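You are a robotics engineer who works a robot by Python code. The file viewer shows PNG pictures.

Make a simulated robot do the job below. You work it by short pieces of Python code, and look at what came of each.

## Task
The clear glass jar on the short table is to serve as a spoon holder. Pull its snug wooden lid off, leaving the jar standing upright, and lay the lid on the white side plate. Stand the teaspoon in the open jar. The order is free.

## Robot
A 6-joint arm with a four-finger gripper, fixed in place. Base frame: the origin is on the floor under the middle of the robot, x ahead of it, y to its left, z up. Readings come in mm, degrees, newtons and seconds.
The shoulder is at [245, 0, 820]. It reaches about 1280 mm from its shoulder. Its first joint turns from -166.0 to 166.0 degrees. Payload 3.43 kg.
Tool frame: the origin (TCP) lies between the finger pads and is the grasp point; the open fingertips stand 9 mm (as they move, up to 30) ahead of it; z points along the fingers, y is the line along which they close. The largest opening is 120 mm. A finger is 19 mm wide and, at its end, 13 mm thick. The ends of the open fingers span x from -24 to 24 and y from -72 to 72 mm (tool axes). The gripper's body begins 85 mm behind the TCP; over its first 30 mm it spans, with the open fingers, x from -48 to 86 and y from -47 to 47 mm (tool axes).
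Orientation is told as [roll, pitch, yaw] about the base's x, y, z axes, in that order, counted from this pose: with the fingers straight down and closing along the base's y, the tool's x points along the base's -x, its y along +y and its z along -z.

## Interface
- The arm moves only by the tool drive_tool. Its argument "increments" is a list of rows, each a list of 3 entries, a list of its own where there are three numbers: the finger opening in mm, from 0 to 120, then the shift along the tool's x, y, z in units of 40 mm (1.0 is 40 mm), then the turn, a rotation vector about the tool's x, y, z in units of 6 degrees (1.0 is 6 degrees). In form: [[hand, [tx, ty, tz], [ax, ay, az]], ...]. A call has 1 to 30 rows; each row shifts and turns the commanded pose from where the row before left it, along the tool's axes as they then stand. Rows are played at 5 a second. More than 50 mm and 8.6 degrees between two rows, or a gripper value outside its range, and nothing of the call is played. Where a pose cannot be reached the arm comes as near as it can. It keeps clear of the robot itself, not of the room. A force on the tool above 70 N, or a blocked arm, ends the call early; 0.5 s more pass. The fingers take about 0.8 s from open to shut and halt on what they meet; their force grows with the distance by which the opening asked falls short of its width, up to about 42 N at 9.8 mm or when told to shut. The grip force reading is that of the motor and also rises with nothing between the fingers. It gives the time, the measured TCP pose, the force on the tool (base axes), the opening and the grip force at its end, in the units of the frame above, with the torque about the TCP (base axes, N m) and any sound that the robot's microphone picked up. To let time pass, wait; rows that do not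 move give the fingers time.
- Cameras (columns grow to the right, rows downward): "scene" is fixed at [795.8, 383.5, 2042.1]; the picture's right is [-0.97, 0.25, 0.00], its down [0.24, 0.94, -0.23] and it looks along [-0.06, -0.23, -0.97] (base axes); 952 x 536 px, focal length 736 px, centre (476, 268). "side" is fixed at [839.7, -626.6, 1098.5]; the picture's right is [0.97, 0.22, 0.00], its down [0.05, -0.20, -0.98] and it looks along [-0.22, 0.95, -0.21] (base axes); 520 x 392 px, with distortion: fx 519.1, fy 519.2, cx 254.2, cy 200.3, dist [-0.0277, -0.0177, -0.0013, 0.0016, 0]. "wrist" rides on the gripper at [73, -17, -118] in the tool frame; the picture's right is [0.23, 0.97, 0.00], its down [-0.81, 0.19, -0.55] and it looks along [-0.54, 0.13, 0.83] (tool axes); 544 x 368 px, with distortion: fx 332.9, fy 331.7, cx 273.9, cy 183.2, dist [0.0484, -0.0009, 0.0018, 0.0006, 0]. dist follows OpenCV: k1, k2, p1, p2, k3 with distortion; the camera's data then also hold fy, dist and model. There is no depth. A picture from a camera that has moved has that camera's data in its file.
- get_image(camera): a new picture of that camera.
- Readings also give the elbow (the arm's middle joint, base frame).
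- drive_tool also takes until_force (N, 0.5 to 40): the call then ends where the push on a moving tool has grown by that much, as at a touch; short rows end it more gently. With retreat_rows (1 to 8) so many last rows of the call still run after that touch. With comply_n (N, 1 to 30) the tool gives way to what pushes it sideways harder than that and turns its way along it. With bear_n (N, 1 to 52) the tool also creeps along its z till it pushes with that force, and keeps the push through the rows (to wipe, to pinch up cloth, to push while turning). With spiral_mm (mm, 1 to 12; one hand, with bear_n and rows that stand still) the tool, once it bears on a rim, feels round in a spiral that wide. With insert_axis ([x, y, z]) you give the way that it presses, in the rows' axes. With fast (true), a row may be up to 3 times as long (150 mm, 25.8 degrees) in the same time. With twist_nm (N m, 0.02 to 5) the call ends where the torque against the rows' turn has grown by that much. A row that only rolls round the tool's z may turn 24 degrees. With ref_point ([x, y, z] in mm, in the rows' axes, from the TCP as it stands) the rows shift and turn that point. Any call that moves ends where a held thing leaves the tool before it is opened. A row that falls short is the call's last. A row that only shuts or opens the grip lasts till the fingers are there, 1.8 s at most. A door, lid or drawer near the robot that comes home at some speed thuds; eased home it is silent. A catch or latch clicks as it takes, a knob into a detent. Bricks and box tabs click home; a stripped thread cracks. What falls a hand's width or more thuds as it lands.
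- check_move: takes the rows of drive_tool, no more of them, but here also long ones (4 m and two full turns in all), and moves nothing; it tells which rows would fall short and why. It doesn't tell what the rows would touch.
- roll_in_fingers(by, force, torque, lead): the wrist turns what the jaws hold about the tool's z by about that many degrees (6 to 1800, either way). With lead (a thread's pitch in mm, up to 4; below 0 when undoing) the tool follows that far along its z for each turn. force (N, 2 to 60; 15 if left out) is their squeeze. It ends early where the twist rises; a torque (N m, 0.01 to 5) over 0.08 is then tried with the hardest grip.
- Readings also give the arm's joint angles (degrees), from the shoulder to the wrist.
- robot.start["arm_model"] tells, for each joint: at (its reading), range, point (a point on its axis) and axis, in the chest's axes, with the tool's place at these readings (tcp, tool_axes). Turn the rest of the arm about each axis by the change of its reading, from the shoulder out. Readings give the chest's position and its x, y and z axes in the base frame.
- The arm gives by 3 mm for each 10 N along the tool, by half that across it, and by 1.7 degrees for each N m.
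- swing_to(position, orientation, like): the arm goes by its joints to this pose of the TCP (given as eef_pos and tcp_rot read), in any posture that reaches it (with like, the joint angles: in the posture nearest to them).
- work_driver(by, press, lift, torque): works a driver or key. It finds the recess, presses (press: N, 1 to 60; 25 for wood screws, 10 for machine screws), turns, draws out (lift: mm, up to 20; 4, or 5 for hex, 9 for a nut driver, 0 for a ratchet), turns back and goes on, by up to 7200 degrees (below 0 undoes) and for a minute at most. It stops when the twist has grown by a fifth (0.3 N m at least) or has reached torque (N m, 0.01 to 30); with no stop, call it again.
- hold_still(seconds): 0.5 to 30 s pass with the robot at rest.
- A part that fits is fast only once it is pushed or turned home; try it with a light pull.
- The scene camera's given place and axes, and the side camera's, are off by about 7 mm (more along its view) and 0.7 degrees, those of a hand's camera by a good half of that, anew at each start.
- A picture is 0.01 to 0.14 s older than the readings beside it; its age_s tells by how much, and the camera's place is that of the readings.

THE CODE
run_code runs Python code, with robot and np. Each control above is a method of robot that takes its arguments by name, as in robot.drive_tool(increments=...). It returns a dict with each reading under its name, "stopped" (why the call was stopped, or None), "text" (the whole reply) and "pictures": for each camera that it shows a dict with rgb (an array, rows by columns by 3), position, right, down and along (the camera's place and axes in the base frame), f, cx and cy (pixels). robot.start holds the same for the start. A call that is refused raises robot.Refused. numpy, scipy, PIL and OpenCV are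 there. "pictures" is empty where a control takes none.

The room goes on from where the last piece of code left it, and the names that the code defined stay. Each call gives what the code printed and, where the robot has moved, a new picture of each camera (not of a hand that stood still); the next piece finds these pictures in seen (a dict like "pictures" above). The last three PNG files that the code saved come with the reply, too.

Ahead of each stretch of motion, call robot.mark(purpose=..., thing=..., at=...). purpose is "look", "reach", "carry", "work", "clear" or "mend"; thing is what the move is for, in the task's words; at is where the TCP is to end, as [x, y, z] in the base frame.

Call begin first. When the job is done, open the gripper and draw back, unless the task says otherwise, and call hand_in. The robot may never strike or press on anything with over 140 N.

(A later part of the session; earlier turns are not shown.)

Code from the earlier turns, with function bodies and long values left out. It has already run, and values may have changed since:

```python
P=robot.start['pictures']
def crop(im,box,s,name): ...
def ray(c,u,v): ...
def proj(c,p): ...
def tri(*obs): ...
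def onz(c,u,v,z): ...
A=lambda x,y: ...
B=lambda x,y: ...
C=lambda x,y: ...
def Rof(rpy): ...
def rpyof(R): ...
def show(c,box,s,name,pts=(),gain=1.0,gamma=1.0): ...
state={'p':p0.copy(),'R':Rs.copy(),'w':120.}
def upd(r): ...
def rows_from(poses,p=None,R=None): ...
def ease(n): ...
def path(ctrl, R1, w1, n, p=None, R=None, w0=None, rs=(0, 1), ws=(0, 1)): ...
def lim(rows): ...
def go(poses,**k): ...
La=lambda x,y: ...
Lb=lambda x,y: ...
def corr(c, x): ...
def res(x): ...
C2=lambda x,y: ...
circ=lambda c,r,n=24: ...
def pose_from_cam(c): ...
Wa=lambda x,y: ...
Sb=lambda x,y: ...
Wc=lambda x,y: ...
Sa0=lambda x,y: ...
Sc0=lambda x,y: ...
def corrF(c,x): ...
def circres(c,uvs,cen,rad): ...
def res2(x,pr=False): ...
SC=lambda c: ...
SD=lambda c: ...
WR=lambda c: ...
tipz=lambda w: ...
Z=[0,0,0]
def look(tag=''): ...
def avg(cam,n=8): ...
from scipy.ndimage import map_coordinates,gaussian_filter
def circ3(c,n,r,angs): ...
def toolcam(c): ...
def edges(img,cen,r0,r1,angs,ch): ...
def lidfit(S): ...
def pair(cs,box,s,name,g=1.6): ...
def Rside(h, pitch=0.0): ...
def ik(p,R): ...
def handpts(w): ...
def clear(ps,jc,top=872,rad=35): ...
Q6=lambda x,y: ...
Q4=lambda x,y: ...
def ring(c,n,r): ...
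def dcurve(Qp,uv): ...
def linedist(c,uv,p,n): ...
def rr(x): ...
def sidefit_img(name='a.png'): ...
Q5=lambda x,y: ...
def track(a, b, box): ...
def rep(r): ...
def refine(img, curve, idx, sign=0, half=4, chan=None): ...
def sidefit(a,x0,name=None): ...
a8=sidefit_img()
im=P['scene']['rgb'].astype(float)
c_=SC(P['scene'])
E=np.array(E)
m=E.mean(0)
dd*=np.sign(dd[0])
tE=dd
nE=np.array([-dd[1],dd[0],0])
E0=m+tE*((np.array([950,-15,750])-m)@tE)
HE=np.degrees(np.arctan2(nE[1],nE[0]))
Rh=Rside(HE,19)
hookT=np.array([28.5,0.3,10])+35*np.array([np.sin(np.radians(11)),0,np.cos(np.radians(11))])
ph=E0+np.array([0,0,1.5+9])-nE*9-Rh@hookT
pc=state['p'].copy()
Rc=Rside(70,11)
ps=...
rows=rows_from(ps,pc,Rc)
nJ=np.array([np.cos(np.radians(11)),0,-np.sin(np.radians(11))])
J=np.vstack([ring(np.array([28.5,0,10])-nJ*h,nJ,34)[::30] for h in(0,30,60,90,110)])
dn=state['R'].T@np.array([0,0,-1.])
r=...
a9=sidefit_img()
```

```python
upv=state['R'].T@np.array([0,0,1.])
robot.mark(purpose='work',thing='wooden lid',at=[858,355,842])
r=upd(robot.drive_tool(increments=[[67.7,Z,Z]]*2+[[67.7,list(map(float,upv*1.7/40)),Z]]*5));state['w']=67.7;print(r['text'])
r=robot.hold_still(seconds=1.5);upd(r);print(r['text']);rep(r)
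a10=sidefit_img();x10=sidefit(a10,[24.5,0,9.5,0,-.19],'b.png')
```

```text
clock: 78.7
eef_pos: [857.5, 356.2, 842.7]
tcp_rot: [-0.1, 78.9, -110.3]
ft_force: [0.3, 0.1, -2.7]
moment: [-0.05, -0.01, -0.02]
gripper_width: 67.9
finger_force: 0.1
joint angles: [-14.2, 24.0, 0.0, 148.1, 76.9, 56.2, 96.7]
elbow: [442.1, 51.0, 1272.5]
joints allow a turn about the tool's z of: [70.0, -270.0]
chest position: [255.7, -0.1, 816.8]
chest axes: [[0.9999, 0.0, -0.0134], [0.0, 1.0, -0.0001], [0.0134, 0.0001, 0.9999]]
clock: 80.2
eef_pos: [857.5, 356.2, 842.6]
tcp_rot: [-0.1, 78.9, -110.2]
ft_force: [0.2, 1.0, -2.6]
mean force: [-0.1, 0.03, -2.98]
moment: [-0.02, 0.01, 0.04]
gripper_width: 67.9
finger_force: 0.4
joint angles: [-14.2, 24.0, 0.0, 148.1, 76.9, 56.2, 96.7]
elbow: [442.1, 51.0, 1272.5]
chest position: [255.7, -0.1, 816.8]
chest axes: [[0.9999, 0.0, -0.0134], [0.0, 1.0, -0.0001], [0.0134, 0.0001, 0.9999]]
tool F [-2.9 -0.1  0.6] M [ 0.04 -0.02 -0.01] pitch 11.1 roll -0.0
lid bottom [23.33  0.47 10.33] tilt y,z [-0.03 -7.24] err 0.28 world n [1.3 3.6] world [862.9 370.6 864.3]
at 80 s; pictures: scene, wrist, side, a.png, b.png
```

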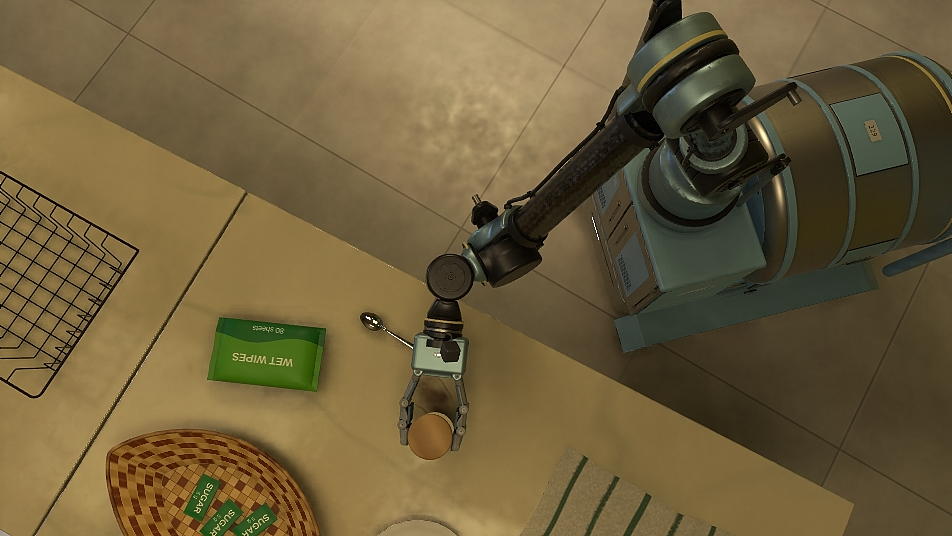

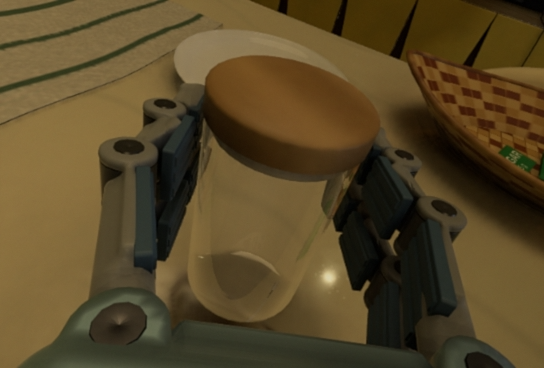

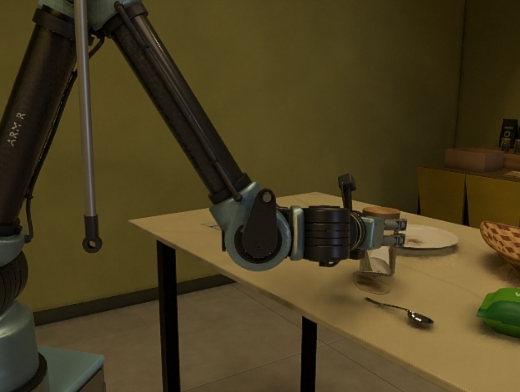

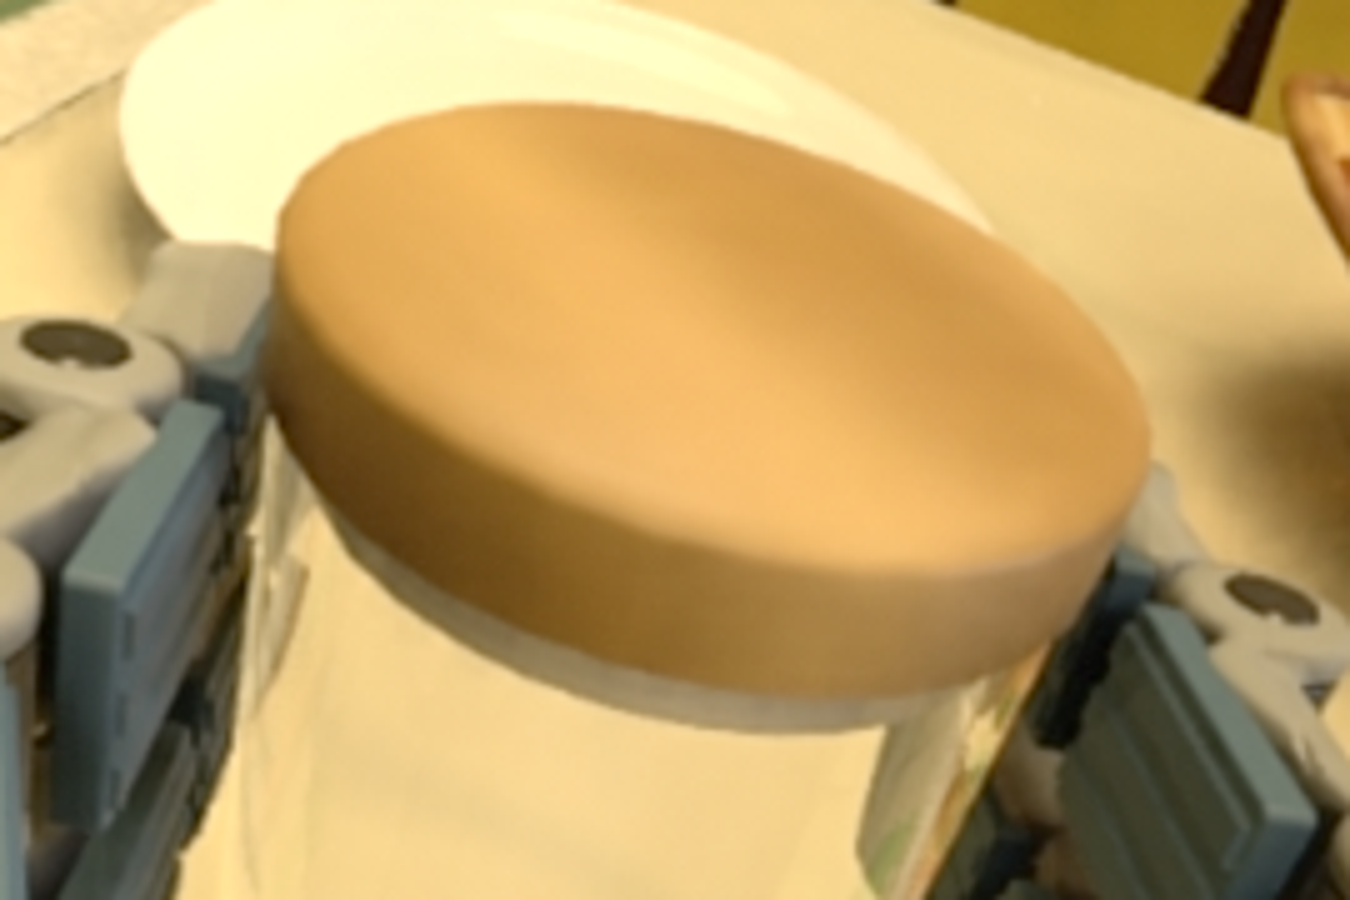

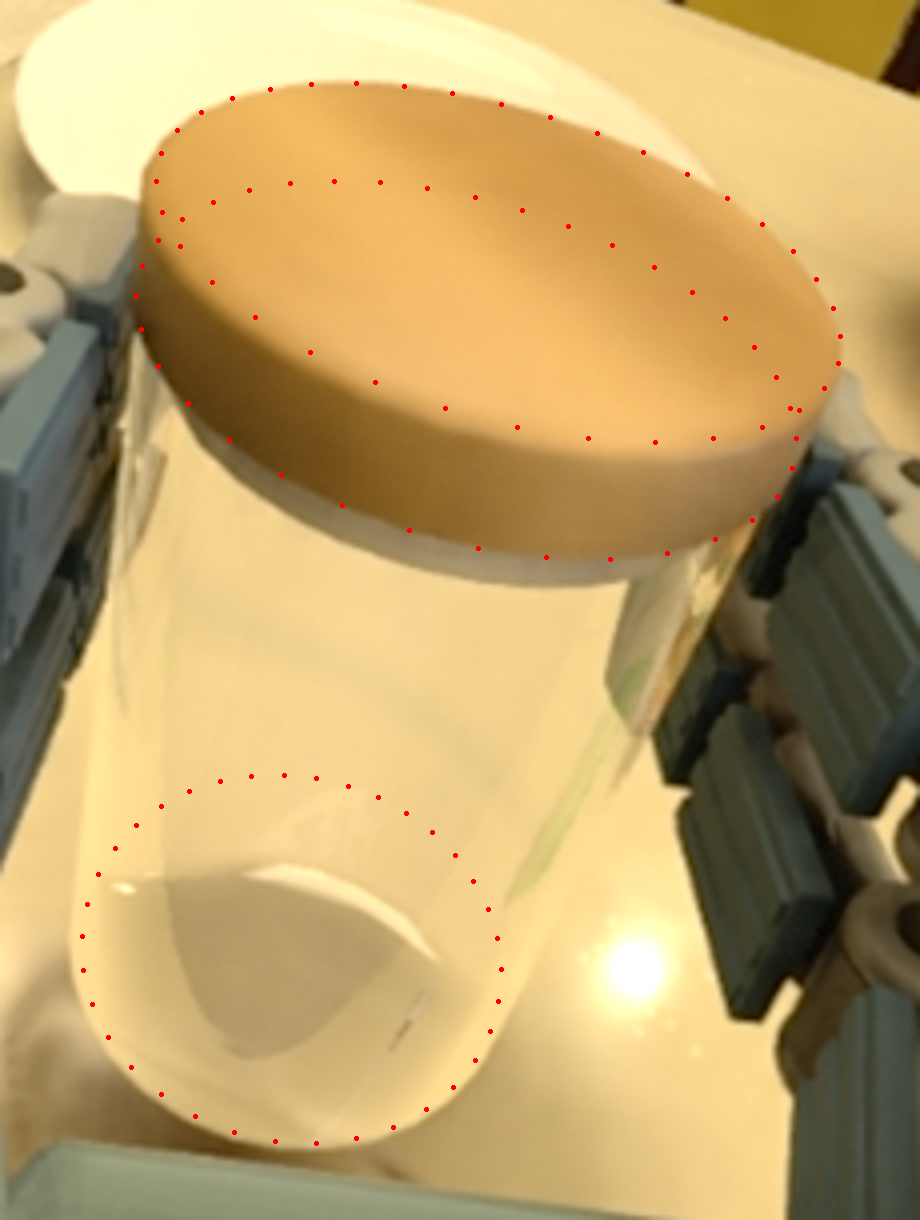

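```python
tl=np.radians(7.24)
hookT=np.array([23.33,0.4,10.33])+35*np.array([np.sin(tl),0,np.cos(tl)])
Rh=Rside(HE,15)
ph=E0+np.array([0,0,1.5+9])-nE*9-Rh@hookT;print(ph,ik(ph,Rh))
pc=state['p'].copy();Rc=state['R'].copy()
robot.mark(purpose='carry',thing='glass jar, to catch the wooden lid on the table edge',at=[float(v) for v in ph.round()])
ps=[(pc,Rc,50),(pc,Rc,50)]+path([pc+[0,0,60],(pc+ph)/2*[1,1,0]+[0,0,890],ph-nE*60+[0,0,185],ph-nE*25+[0,0,90],ph],Rh,50,24,p=pc,R=Rc,w0=50,rs=(0.1,0.85))
r=go(ps)
r=robot.hold_still(seconds=1.5);upd(r);print(r['text']);rep(r);F2=np.array(r['mean force'])
a11=avg('wrist',8);x11=sidefit(a11,x10)
pts=[E0+tE*s for s in range(-200,200,20)]
show(WR(a11),(0,0,544,368),2,'a.png',pts,2,.7)
```

```text
[909.06091878 -60.87229497 745.36438655] (array([ 25.,  37., 158.,  74.,  74.,  94.]), array([ 754., -237.,  808.]))
clock: 86.1
eef_pos: [909.0, -60.7, 745.9]
tcp_rot: [-0.2, 74.9, -131.4]
ft_force: [0.0, -0.3, -2.7]
moment: [-0.01, 0.01, 0.03]
gripper_width: 67.7
finger_force: 40.2
joint angles: [25.5, 34.9, 0.0, 157.7, 74.9, 74.7, 93.5]
elbow: [500.0, -122.6, 1229.1]
joints allow a turn about the tool's z of: [70.0, -260.0]
chest position: [255.7, -0.2, 816.8]
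chest axes: [[0.9999, 0.0, -0.0135], [0.0, 1.0, 0.0], [0.0135, 0.0, 0.9999]]
clock: 87.6
eef_pos: [909.1, -60.8, 746.1]
tcp_rot: [-0.1, 74.9, -131.3]
ft_force: [0.3, -0.2, -2.8]
mean force: [-0.03, -0.06, -2.74]
moment: [-0.03, 0.03, -0.02]
gripper_width: 67.7
finger_force: 39.9
joint angles: [25.5, 34.9, 0.0, 157.7, 74.8, 74.7, 93.5]
elbow: [501.9, -122.4, 1230.4]
chest position: [255.7, -0.2, 816.8]
chest axes: [[0.9999, 0.0, -0.0135], [0.0, 1.0, 0.0], [0.0135, 0.0, 0.9999]]
tool F [-2.7  0.   0.7] M [-0.02 -0.04  0.01] pitch 15.1 roll -0.0
lid bottom [23.31  0.49 10.9 ] tilt y,z [ 0.12 -7.62] err 0.37 world n [5.  5.5] world [919.8 -47.1 767.4]
at 88 s; pictures: scene, wrist, side, a.png
```

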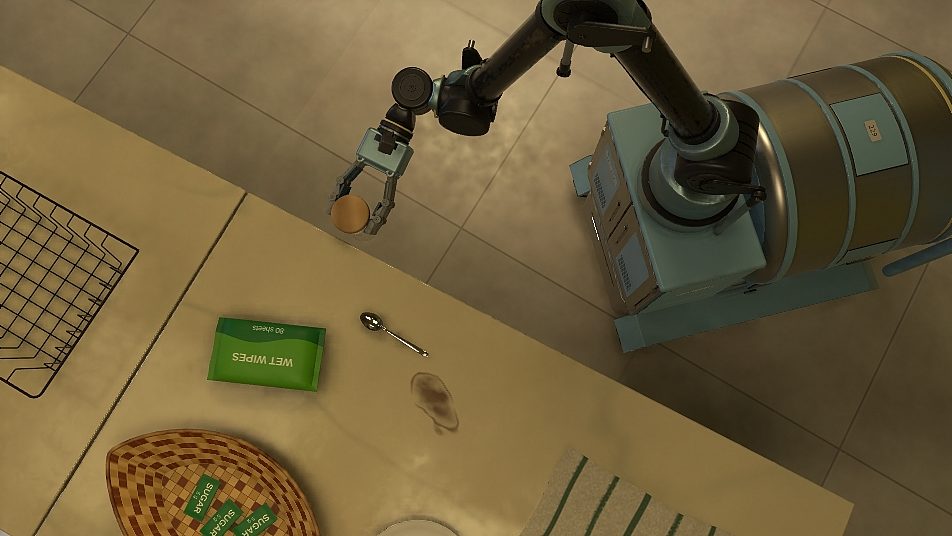

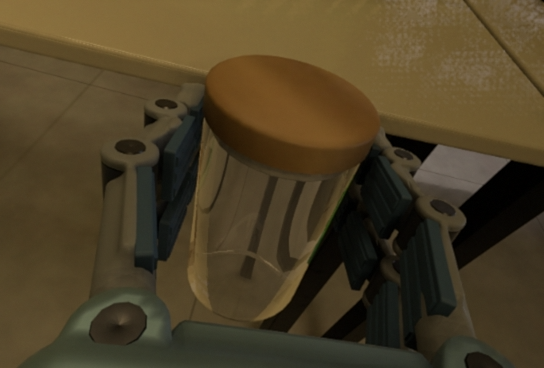

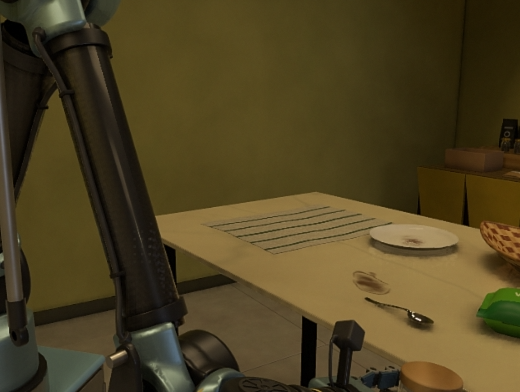

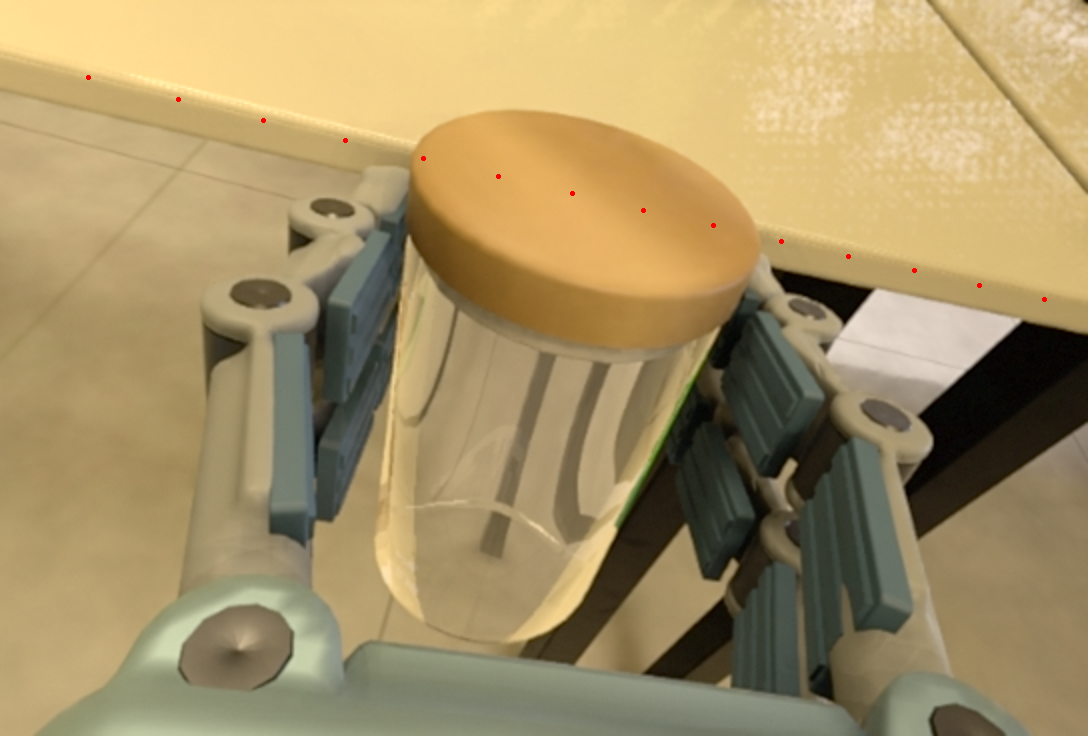

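```python
def rowsW(v,n,w=50):
    t=state['R'].T@np.array(v,float)/40
    return [[w,[float(x) for x in t],Z]]*n
def Fr(r):
    f=np.array(r.get('mean force',r['ft_force']))-F2;p=np.array(r['eef_pos'])
    print('F n,t,z',np.array([f@nE,f@tE,f[2]]).round(1),'pos n,z',round((p-E0)@nE,1),p[2],r['stopped']);rep(r)
robot.mark(purpose='work',thing='wooden lid',at=[float(v) for v in (state['p']+nE*10-[0,0,4]).round()])
r=upd(robot.drive_tool(increments=rowsW(nE*2.5-[0,0,1.5],2)+rowsW(nE*1.0,12),until_force=2.5));print(r['text'])
r=robot.hold_still(seconds=0.8);upd(r);Fr(r)
a12=avg('wrist',6);x12=sidefit(a12,x11)
```

```text
clock: 90.8
eef_pos: [916.9, -52.0, 744.4]
tcp_rot: [-0.2, 74.9, -131.4]
ft_force: [-0.4, -1.0, -3.4]
moment: [0.0, 0.0, 0.0]
gripper_width: 67.7
finger_force: 39.9
joint angles: [24.2, 35.4, 0.0, 157.6, 74.7, 73.4, 93.9]
elbow: [507.2, -115.0, 1225.9]
joints allow a turn about the tool's z of: [70.0, -260.0]
chest position: [255.7, -0.2, 816.8]
chest axes: [[0.9999, 0.0, -0.0135], [0.0, 1.0, 0.0], [0.0135, 0.0, 0.9999]]
stopped in row 13: the force on the tool changed by as much as was asked; the commanded pose now lies on the row's line, as far along as the tool got
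F n,t,z [-0.9  0.1 -0.1] pos n,z -47.9 744.4 None
tool F [-3.   0.1 -0.2] M [-0.04  0.01  0.  ] pitch 15.1 roll -0.0
lid bottom [23.27  0.5  10.95] tilt y,z [ 0.12 -7.7 ] err 0.39 world n [4.9 5.4] world [928.4 -36.8 764.9]
at 92 s; pictures: scene, wrist, side
```

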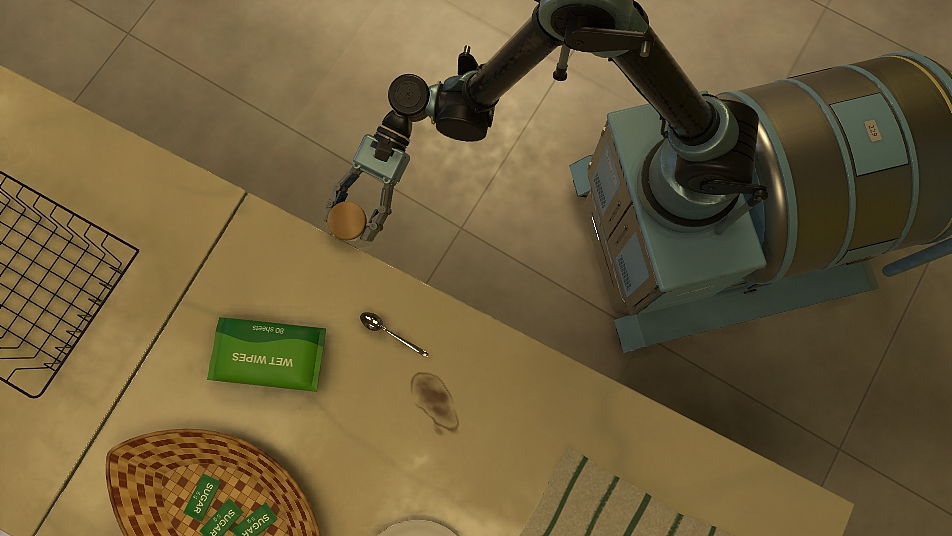

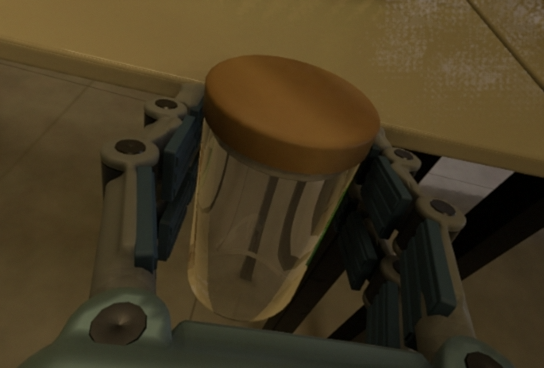

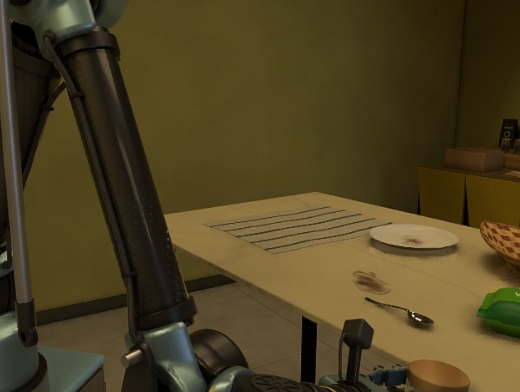

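```python
ax=[float(x) for x in state['R'].T@nE]
down=np.array([0,0,-1.])-0.13*nE
robot.mark(purpose='work',thing='wooden lid',at=[float(v) for v in (state['p']+down*10).round()])
r=upd(robot.drive_tool(increments=rowsW(down*1.25,8),bear_n=3.5,insert_axis=ax));print(r['text'])
r=robot.hold_still(seconds=0.8);upd(r);Fr(r)
a13=sidefit_img();x13=sidefit(a13,x12)
```

```text
clock: 93.7
eef_pos: [917.8, -53.2, 734.3]
tcp_rot: [-0.2, 75.1, -131.2]
ft_force: [-3.0, -3.1, -1.5]
moment: [0.09, -0.09, 0.01]
gripper_width: 67.7
finger_force: 40.4
joint angles: [24.3, 36.6, 0.0, 158.7, 74.9, 73.6, 93.8]
elbow: [516.6, -122.0, 1218.5]
joints allow a turn about the tool's z of: [70.0, -260.0]
chest position: [255.6, -0.2, 816.8]
chest axes: [[0.9999, 0.0, -0.0133], [0.0, 1.0, 0.0001], [0.0133, -0.0001, 0.9999]]
F n,t,z [-3.9  0.7  1.2] pos n,z -48.2 733.9 None
tool F [-2.5  0.7 -3.4] M [-0.05  0.09  0.03] pitch 15.0 roll -0.1
lid bottom [23.3   0.56 10.81] tilt y,z [ 0.22 -7.69] err 0.42 world n [4.8 5.2] world [929.1 -40.3 755.7]
at 94 s; pictures: scene, wrist, side, a.png
```

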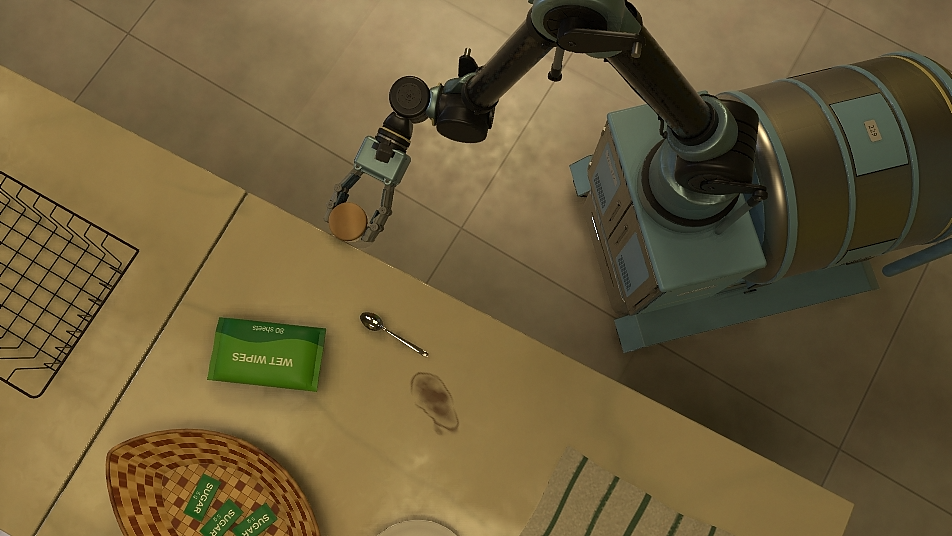

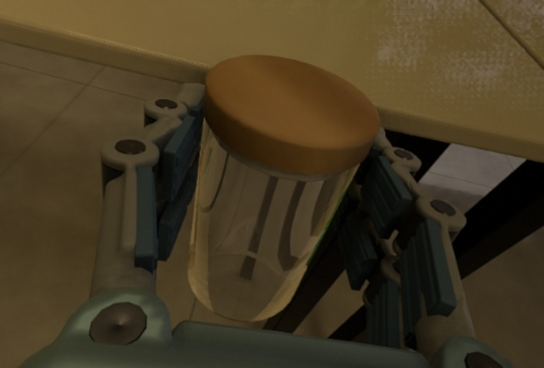

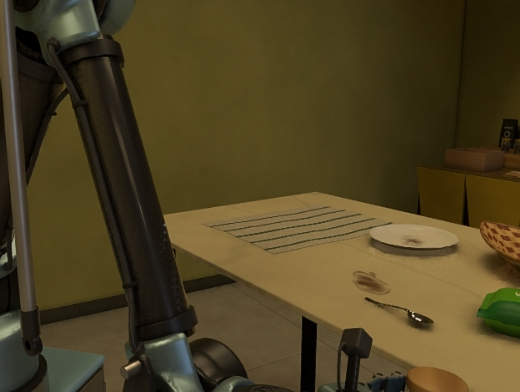

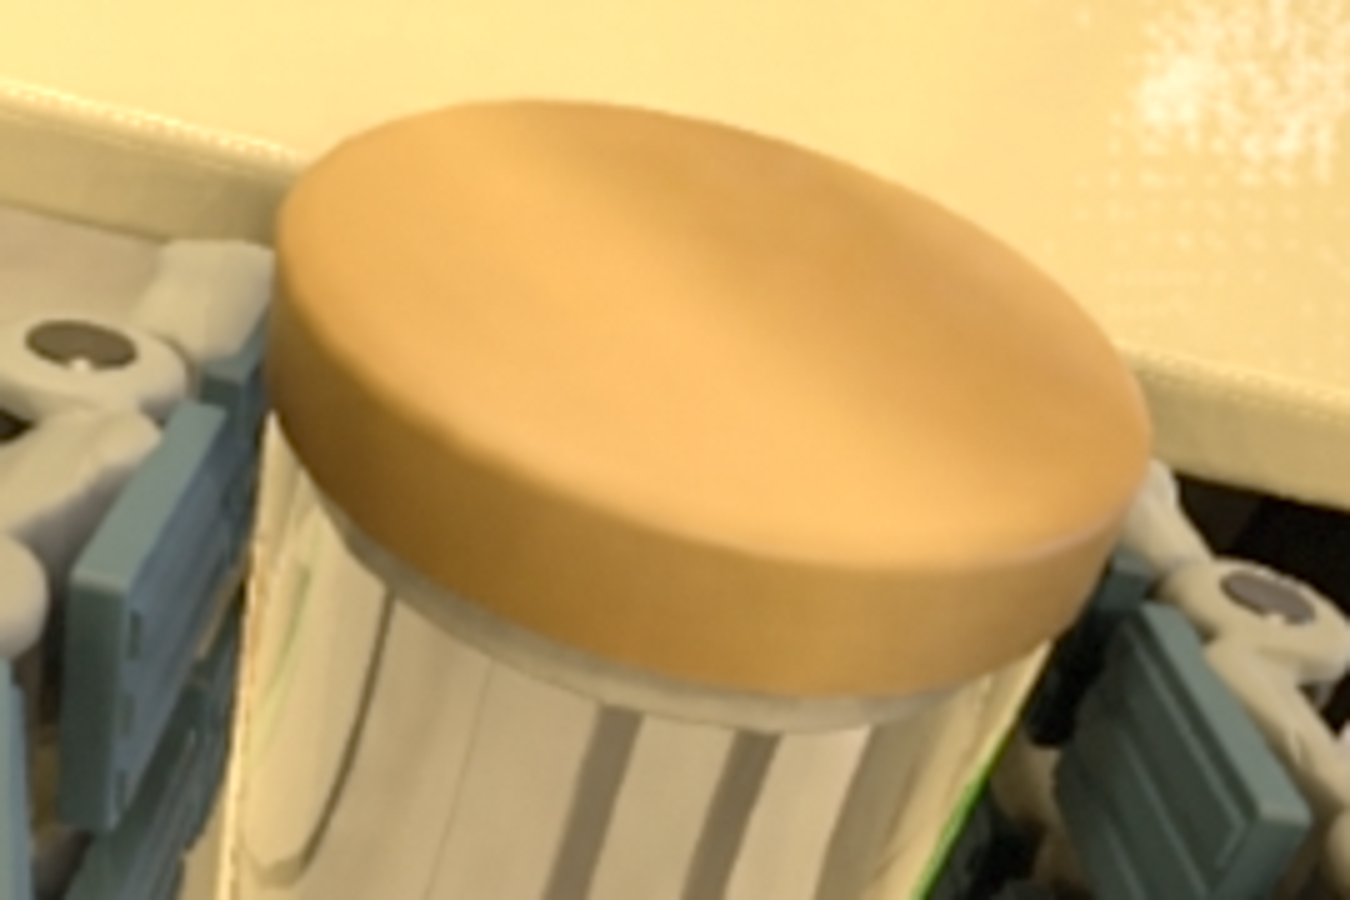

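```python
robot.mark(purpose='work',thing='wooden lid',at=[float(v) for v in (state['p']+down*3).round()])
r=upd(robot.drive_tool(increments=rowsW(down*0.625,4),bear_n=3.5,insert_axis=ax));print(r['text'])
r=robot.hold_still(seconds=0.8);upd(r);Fr(r)
a14=sidefit_img();x14=sidefit(a14,x13)
```

```text
clock: 95.7
eef_pos: [917.0, -53.2, 732.9]
tcp_rot: [-0.2, 75.0, -131.4]
ft_force: [-4.0, -3.8, -1.7]
moment: [0.17, -0.08, 0.01]
gripper_width: 67.7
finger_force: 40.0
joint angles: [24.3, 36.9, 0.0, 159.2, 75.0, 73.4, 93.8]
elbow: [518.8, -124.2, 1214.7]
joints allow a turn about the tool's z of: [70.0, -260.0]
chest position: [255.6, -0.2, 816.9]
chest axes: [[0.9999, 0.0, -0.0133], [0.0, 1.0, 0.0001], [0.0133, -0.0001, 0.9999]]
heard: pop
F n,t,z [-4.5  0.2  1.8] pos n,z -48.6 732.6 None
tool F [-2.1  0.2 -4.2] M [-0.05  0.14  0.03] pitch 15.0 roll -0.0
lid bottom [24.42  0.29 10.56] tilt y,z [-0.01 -8.06] err 0.34 world n [4.4 4.9] world [928.2 -37.7 754.6]
at 97 s; pictures: scene, wrist, side, a.png
```

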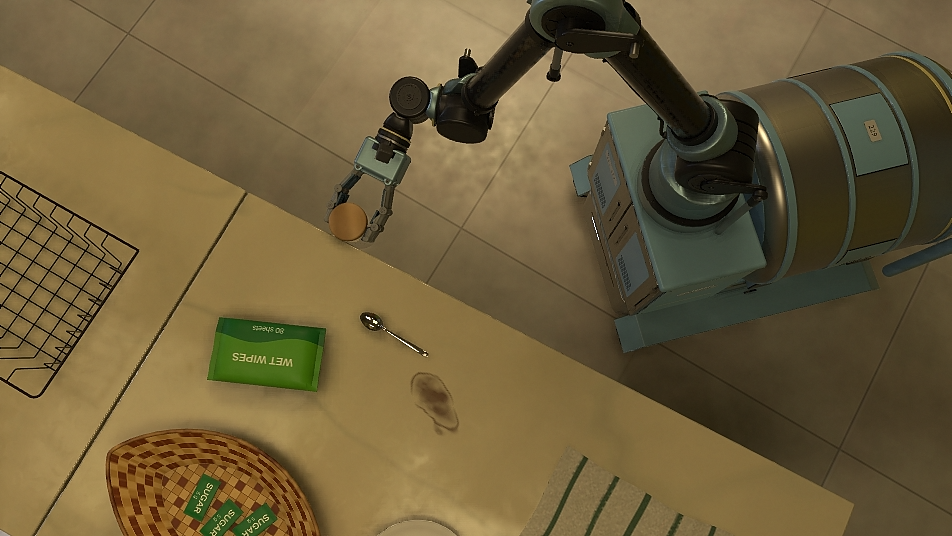

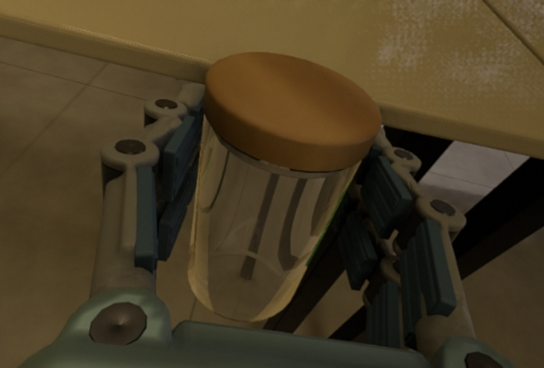

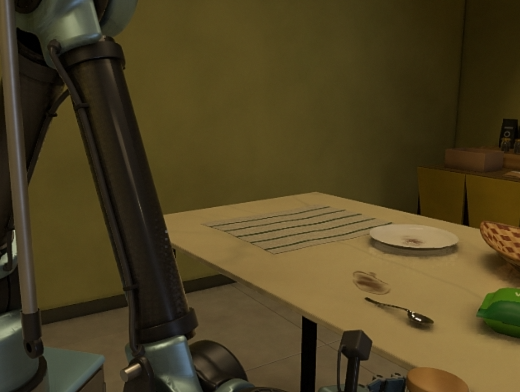

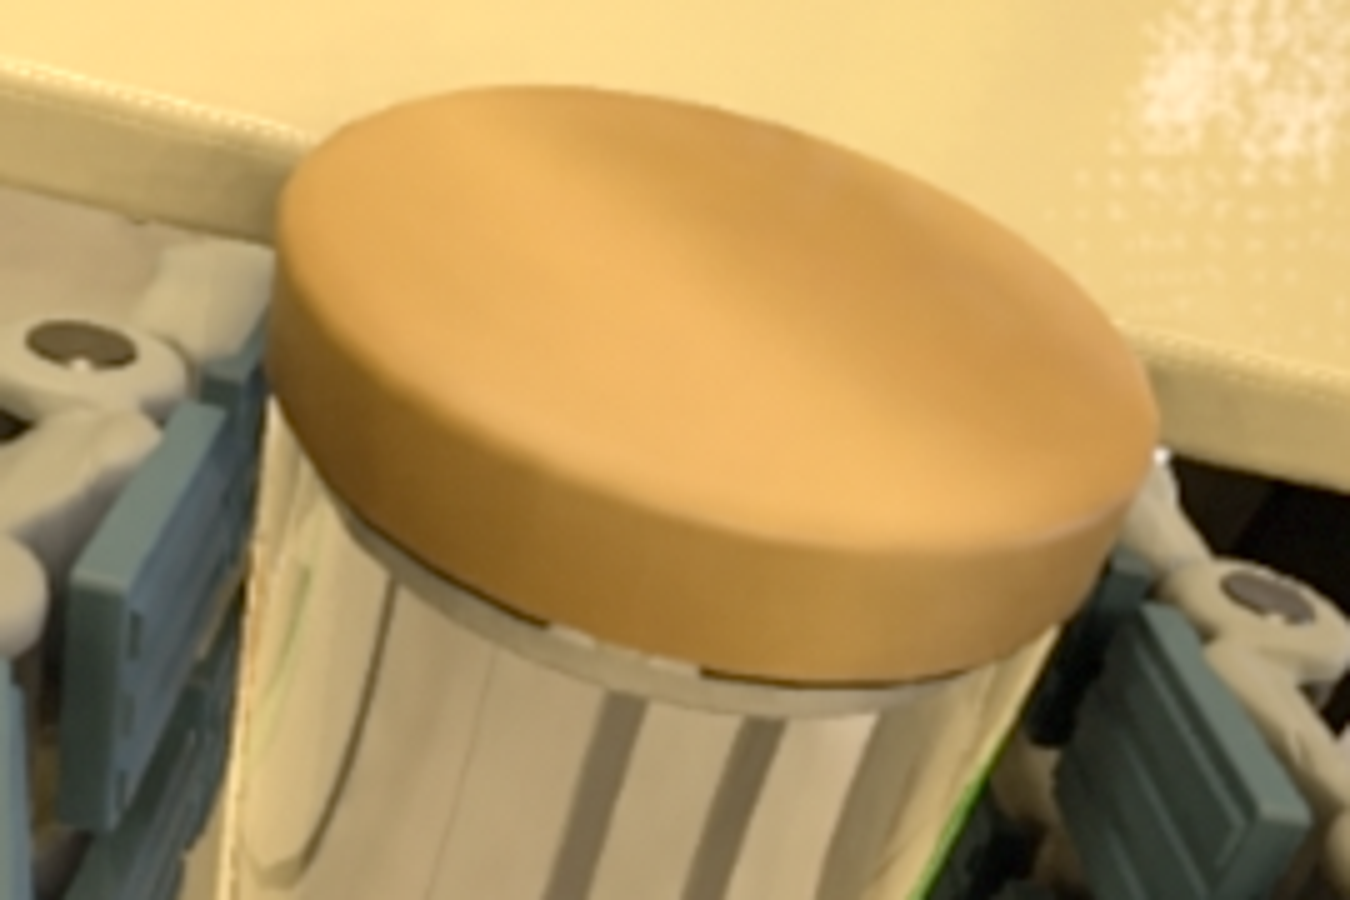

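```python
robot.mark(purpose='work',thing='wooden lid',at=[float(v) for v in (state['p']+down*2).round()])
r=upd(robot.drive_tool(increments=rowsW(down*0.5,4),bear_n=3.0,insert_axis=ax));print(r['text'])
r=robot.hold_still(seconds=1.2);upd(r);Fr(r)
a15=sidefit_img();x15=sidefit(a15,x14+[1.5,0,0,0,0],'b.png')
```

```text
clock: 97.6
eef_pos: [917.8, -52.8, 729.5]
tcp_rot: [-0.1, 75.0, -131.3]
ft_force: [-2.4, -1.2, -1.3]
moment: [0.0, -0.08, 0.04]
gripper_width: 67.7
finger_force: 40.1
joint angles: [24.3, 37.2, 0.0, 159.3, 74.9, 73.6, 93.8]
elbow: [522.1, -122.4, 1218.9]
joints allow a turn about the tool's z of: [70.0, -260.0]
chest position: [255.7, -0.2, 816.8]
chest axes: [[0.9999, 0.0, -0.0134], [0.0, 1.0, 0.0001], [0.0134, -0.0001, 0.9999]]
F n,t,z [-2.7 -0.7  0.5] pos n,z -47.9 729.5 None
tool F [-2.9 -0.7 -2.1] M [ 0.05  0.06 -0.02] pitch 15.0 roll -0.0
lid bottom [25.32  0.34 10.28] tilt y,z [-0.24 -9.95] err 0.34 world n [3.1 4. ] world [927.3 -39.6 752.8]
at 99 s; pictures: scene, wrist, side, a.png, b.png
```

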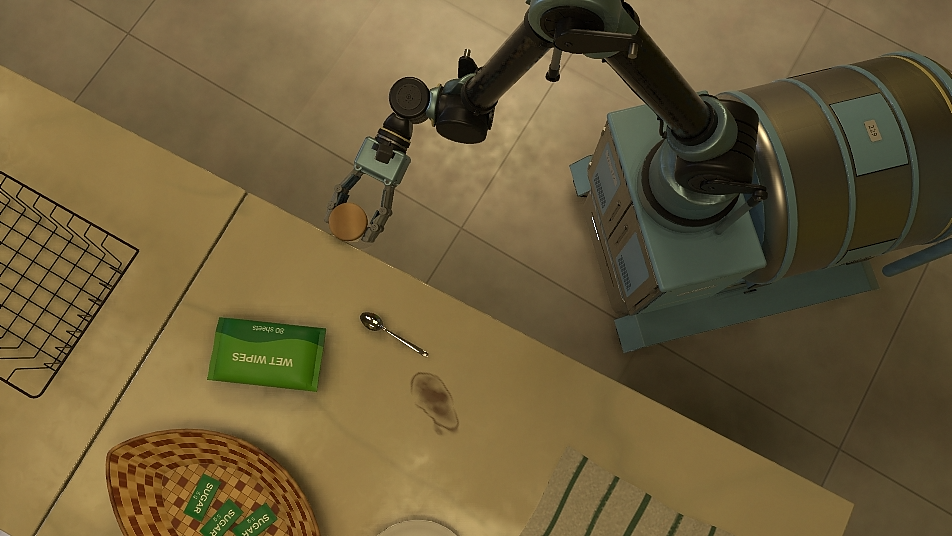

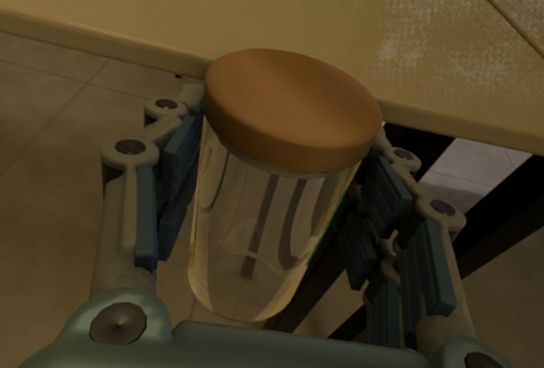

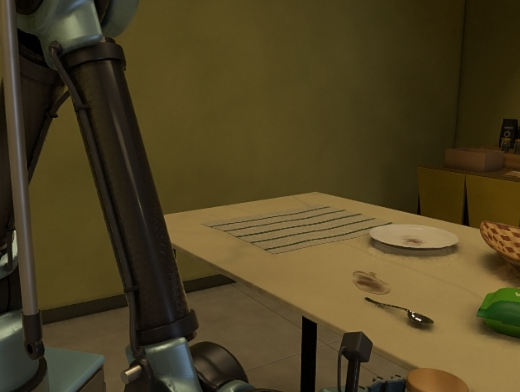

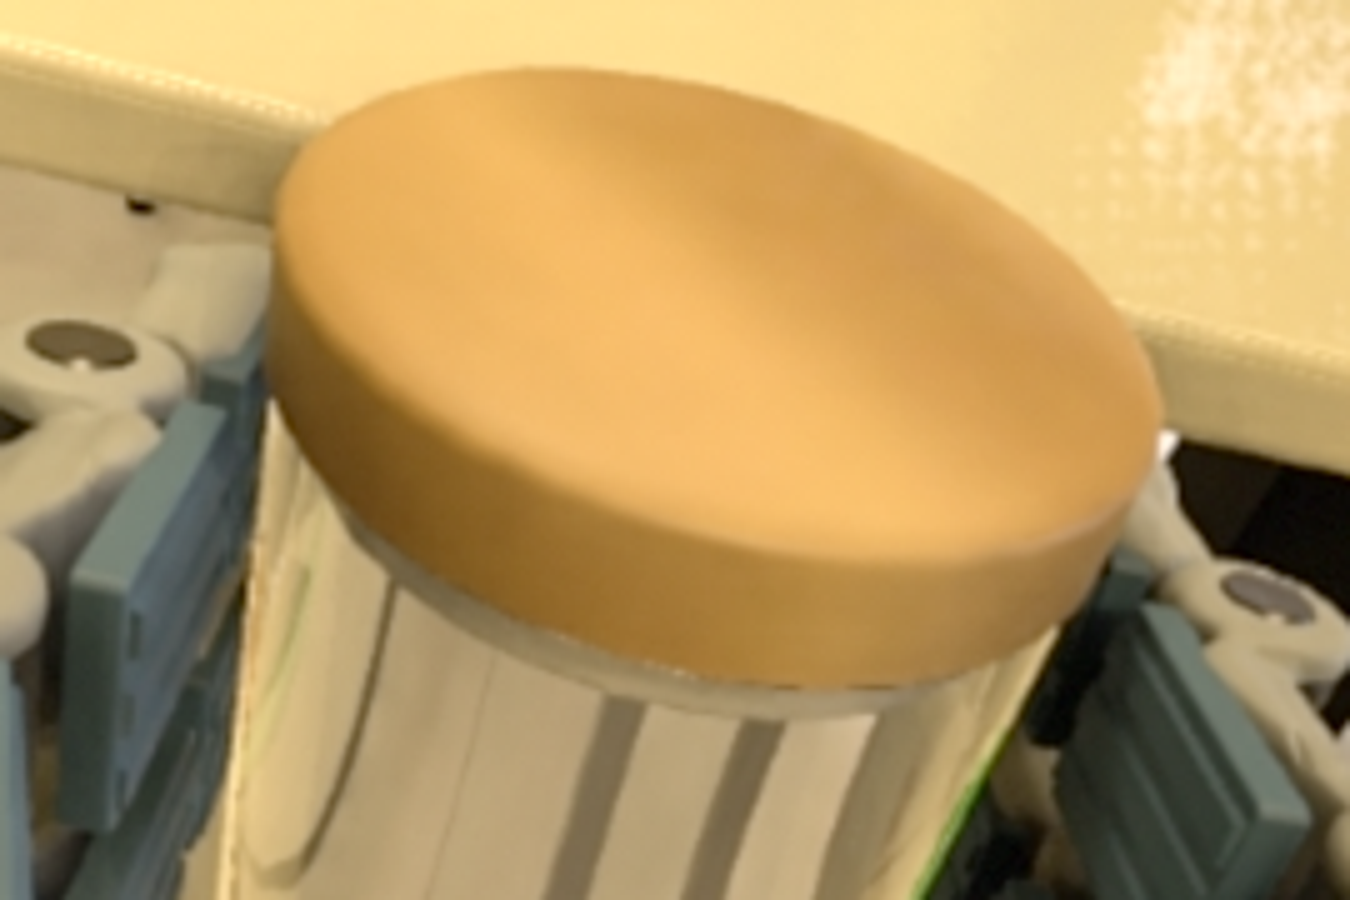

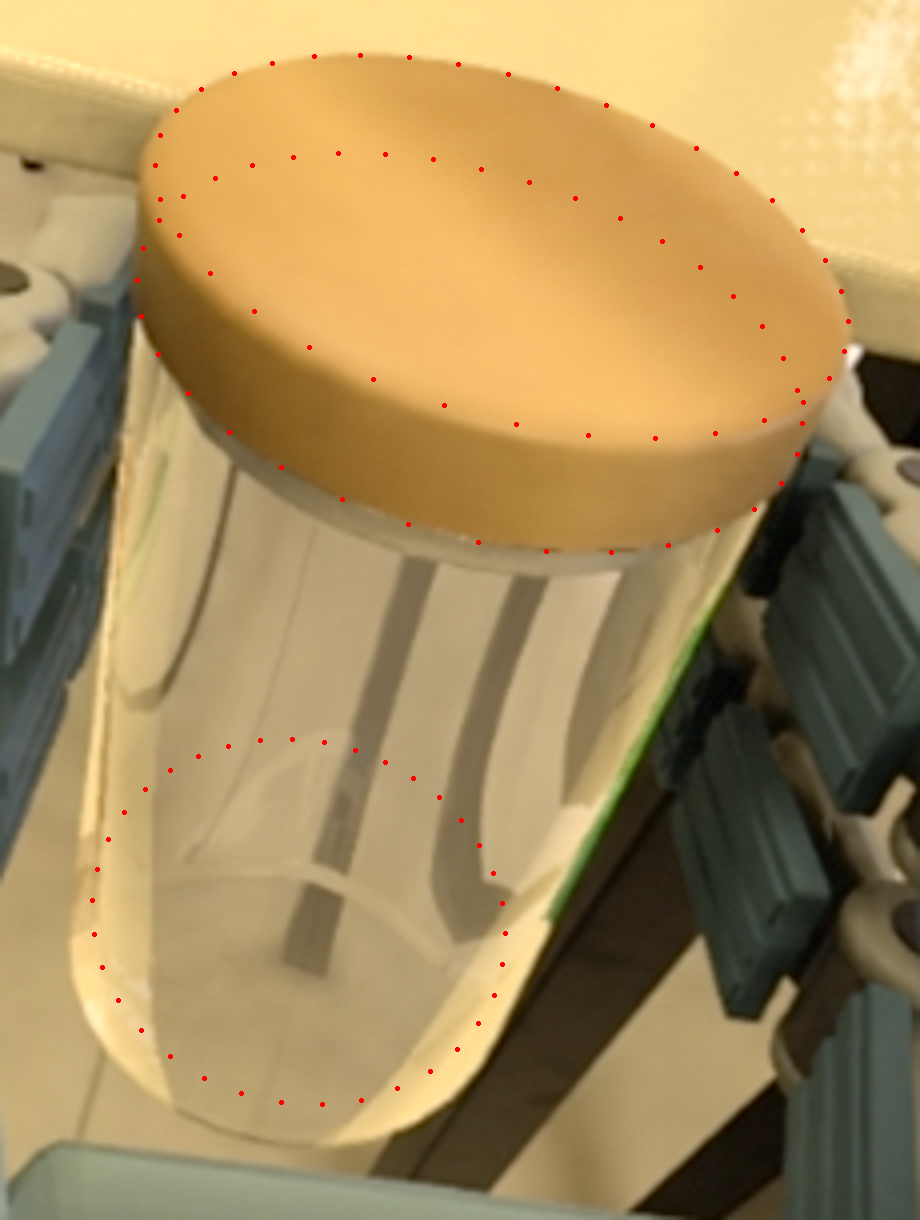

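```python
pc=state['p'].copy();Rc=state['R'].copy()
rimT=np.array([23.3,0.5,10.9])
Rb=Rside(70,7.7);pb=np.array([857.0,369.0,861.3])-Rb@rimT;print(pb)
p1_=pc-down*2-nE*0.4;p2_=pc-down*4.5-nE*1.2;p3_=p2_+[0,0,3]-nE*4
ps=[(p1_,Rc,50),(p2_,Rc,50),(p3_,Rc,50)]+path([p3_-nE*35+[0,0,60],p3_-nE*65+[0,0,215],(pc+pb)/2*[1,1,0]+[0,0,895],pb+[0,0,65],pb+[0,0,4]],Rb,50,26,p=p3_,R=Rc,w0=50,rs=(0.08,0.8))
nJ=np.array([np.cos(np.radians(7.7)),0,-np.sin(np.radians(7.7))])
J=np.vstack([ring(rimT-nJ*h,nJ,34)[::30] for h in(0,30,60,90,110)])
for q,Q,w in ps:
    W=J@Q.T+q;dn_=(W-E0)@nE-2;dz=W[:,2]-751.5
    d=np.where((dn_<0)&(dz>0),np.hypot(dn_,dz),np.maximum(-dn_,dz));print(q.round(),round(d.min()),end=' | ')
print(lim(rows_from(ps)))
```

```text
[851.76800373 356.0871106  839.67054087]
[918. -53. 732.] 0 | [917. -53. 734.] 0 | [915. -56. 737.] 4 | [912. -59. 745.] 12 | [909. -63. 755.] 17 | [905. -66. 768.] 22 | [901. -67. 784.] 29 | [897. -67. 802.] 31 | [893. -61. 822.] 33 | [889. -50. 841.] 28 | [886. -33. 858.] 22 | [883. -11. 871.] 27 | [881.  15. 881.] 38 | [878.  42. 888.] 45 | [876.  70. 893.] 50 | [874.  99. 896.] 54 | [872. 128. 897.] 55 | [870. 156. 897.] 56 | [868. 184. 897.] 56 | [866. 211. 895.] 54 | [864. 237. 892.] 52 | [862. 261. 889.] 49 | [860. 283. 885.] 45 | [858. 304. 881.] 41 | [856. 321. 875.] 35 | [854. 336. 869.] 29 | [853. 348. 861.] 21 | [852. 354. 852.] 12 | [852. 356. 844.] 4 | (np.float64(29.0), np.float64(1.6))
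at 99 s; pictures: none, as the robot has not moved
```

```python
robot.mark(purpose='carry',thing='glass jar',at=[float(v) for v in pb.round()])
r=go(ps)
r=upd(robot.drive_tool(increments=rowsW([0,0,-1.0],8),until_force=3.0));print(r['text'])
r=robot.hold_still(seconds=0.6);upd(r);print(r['mean force'],r['eef_pos']);rep(r)
a16=sidefit_img();x16=sidefit(a16,x14)
```

```text
clock: 104.9
eef_pos: [852.1, 355.4, 842.3]
tcp_rot: [0.1, 82.0, -110.2]
ft_force: [-0.7, 0.1, -3.0]
moment: [-0.07, 0.01, 0.02]
gripper_width: 67.7
finger_force: 40.1
joint angles: [-14.2, 25.0, 0.0, 150.5, 80.7, 55.7, 94.5]
elbow: [447.5, 53.9, 1271.7]
joints allow a turn about the tool's z of: [70.0, -260.0]
chest position: [255.7, -0.1, 816.8]
chest axes: [[0.9999, 0.0, -0.0134], [0.0, 1.0, -0.0001], [0.0134, 0.0001, 0.9999]]
clock: 106.6
eef_pos: [851.9, 356.7, 838.5]
tcp_rot: [-0.2, 82.0, -110.3]
ft_force: [-0.8, -0.1, -1.4]
moment: [0.0, 0.08, 0.01]
gripper_width: 67.7
finger_force: 40.2
joint angles: [-14.3, 25.5, 0.0, 150.9, 80.6, 55.7, 94.6]
elbow: [454.0, 53.5, 1272.4]
joints allow a turn about the tool's z of: [70.0, -260.0]
chest position: [255.7, -0.1, 816.8]
chest axes: [[0.9999, 0.0, -0.0134], [0.0, 1.0, -0.0001], [0.0134, 0.0001, 0.9999]]
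stopped in row 6: the force on the tool changed by as much as was asked; the commanded pose now lies on the row's line, as far along as the tool got
[-0.37, 0.08, -2.49] [851.9, 356.7, 838.5]
tool F [-2.5 -0.4  0.3] M [-0.02 -0.04  0.01] pitch 8.0 roll -0.0
lid bottom [24.55  0.39 10.12] tilt y,z [ 0.02 -7.82] err 0.45 world n [-0.   0.2] world [856.9 371.  863.9]
at 107 s; pictures: scene, wrist, side, a.png
```

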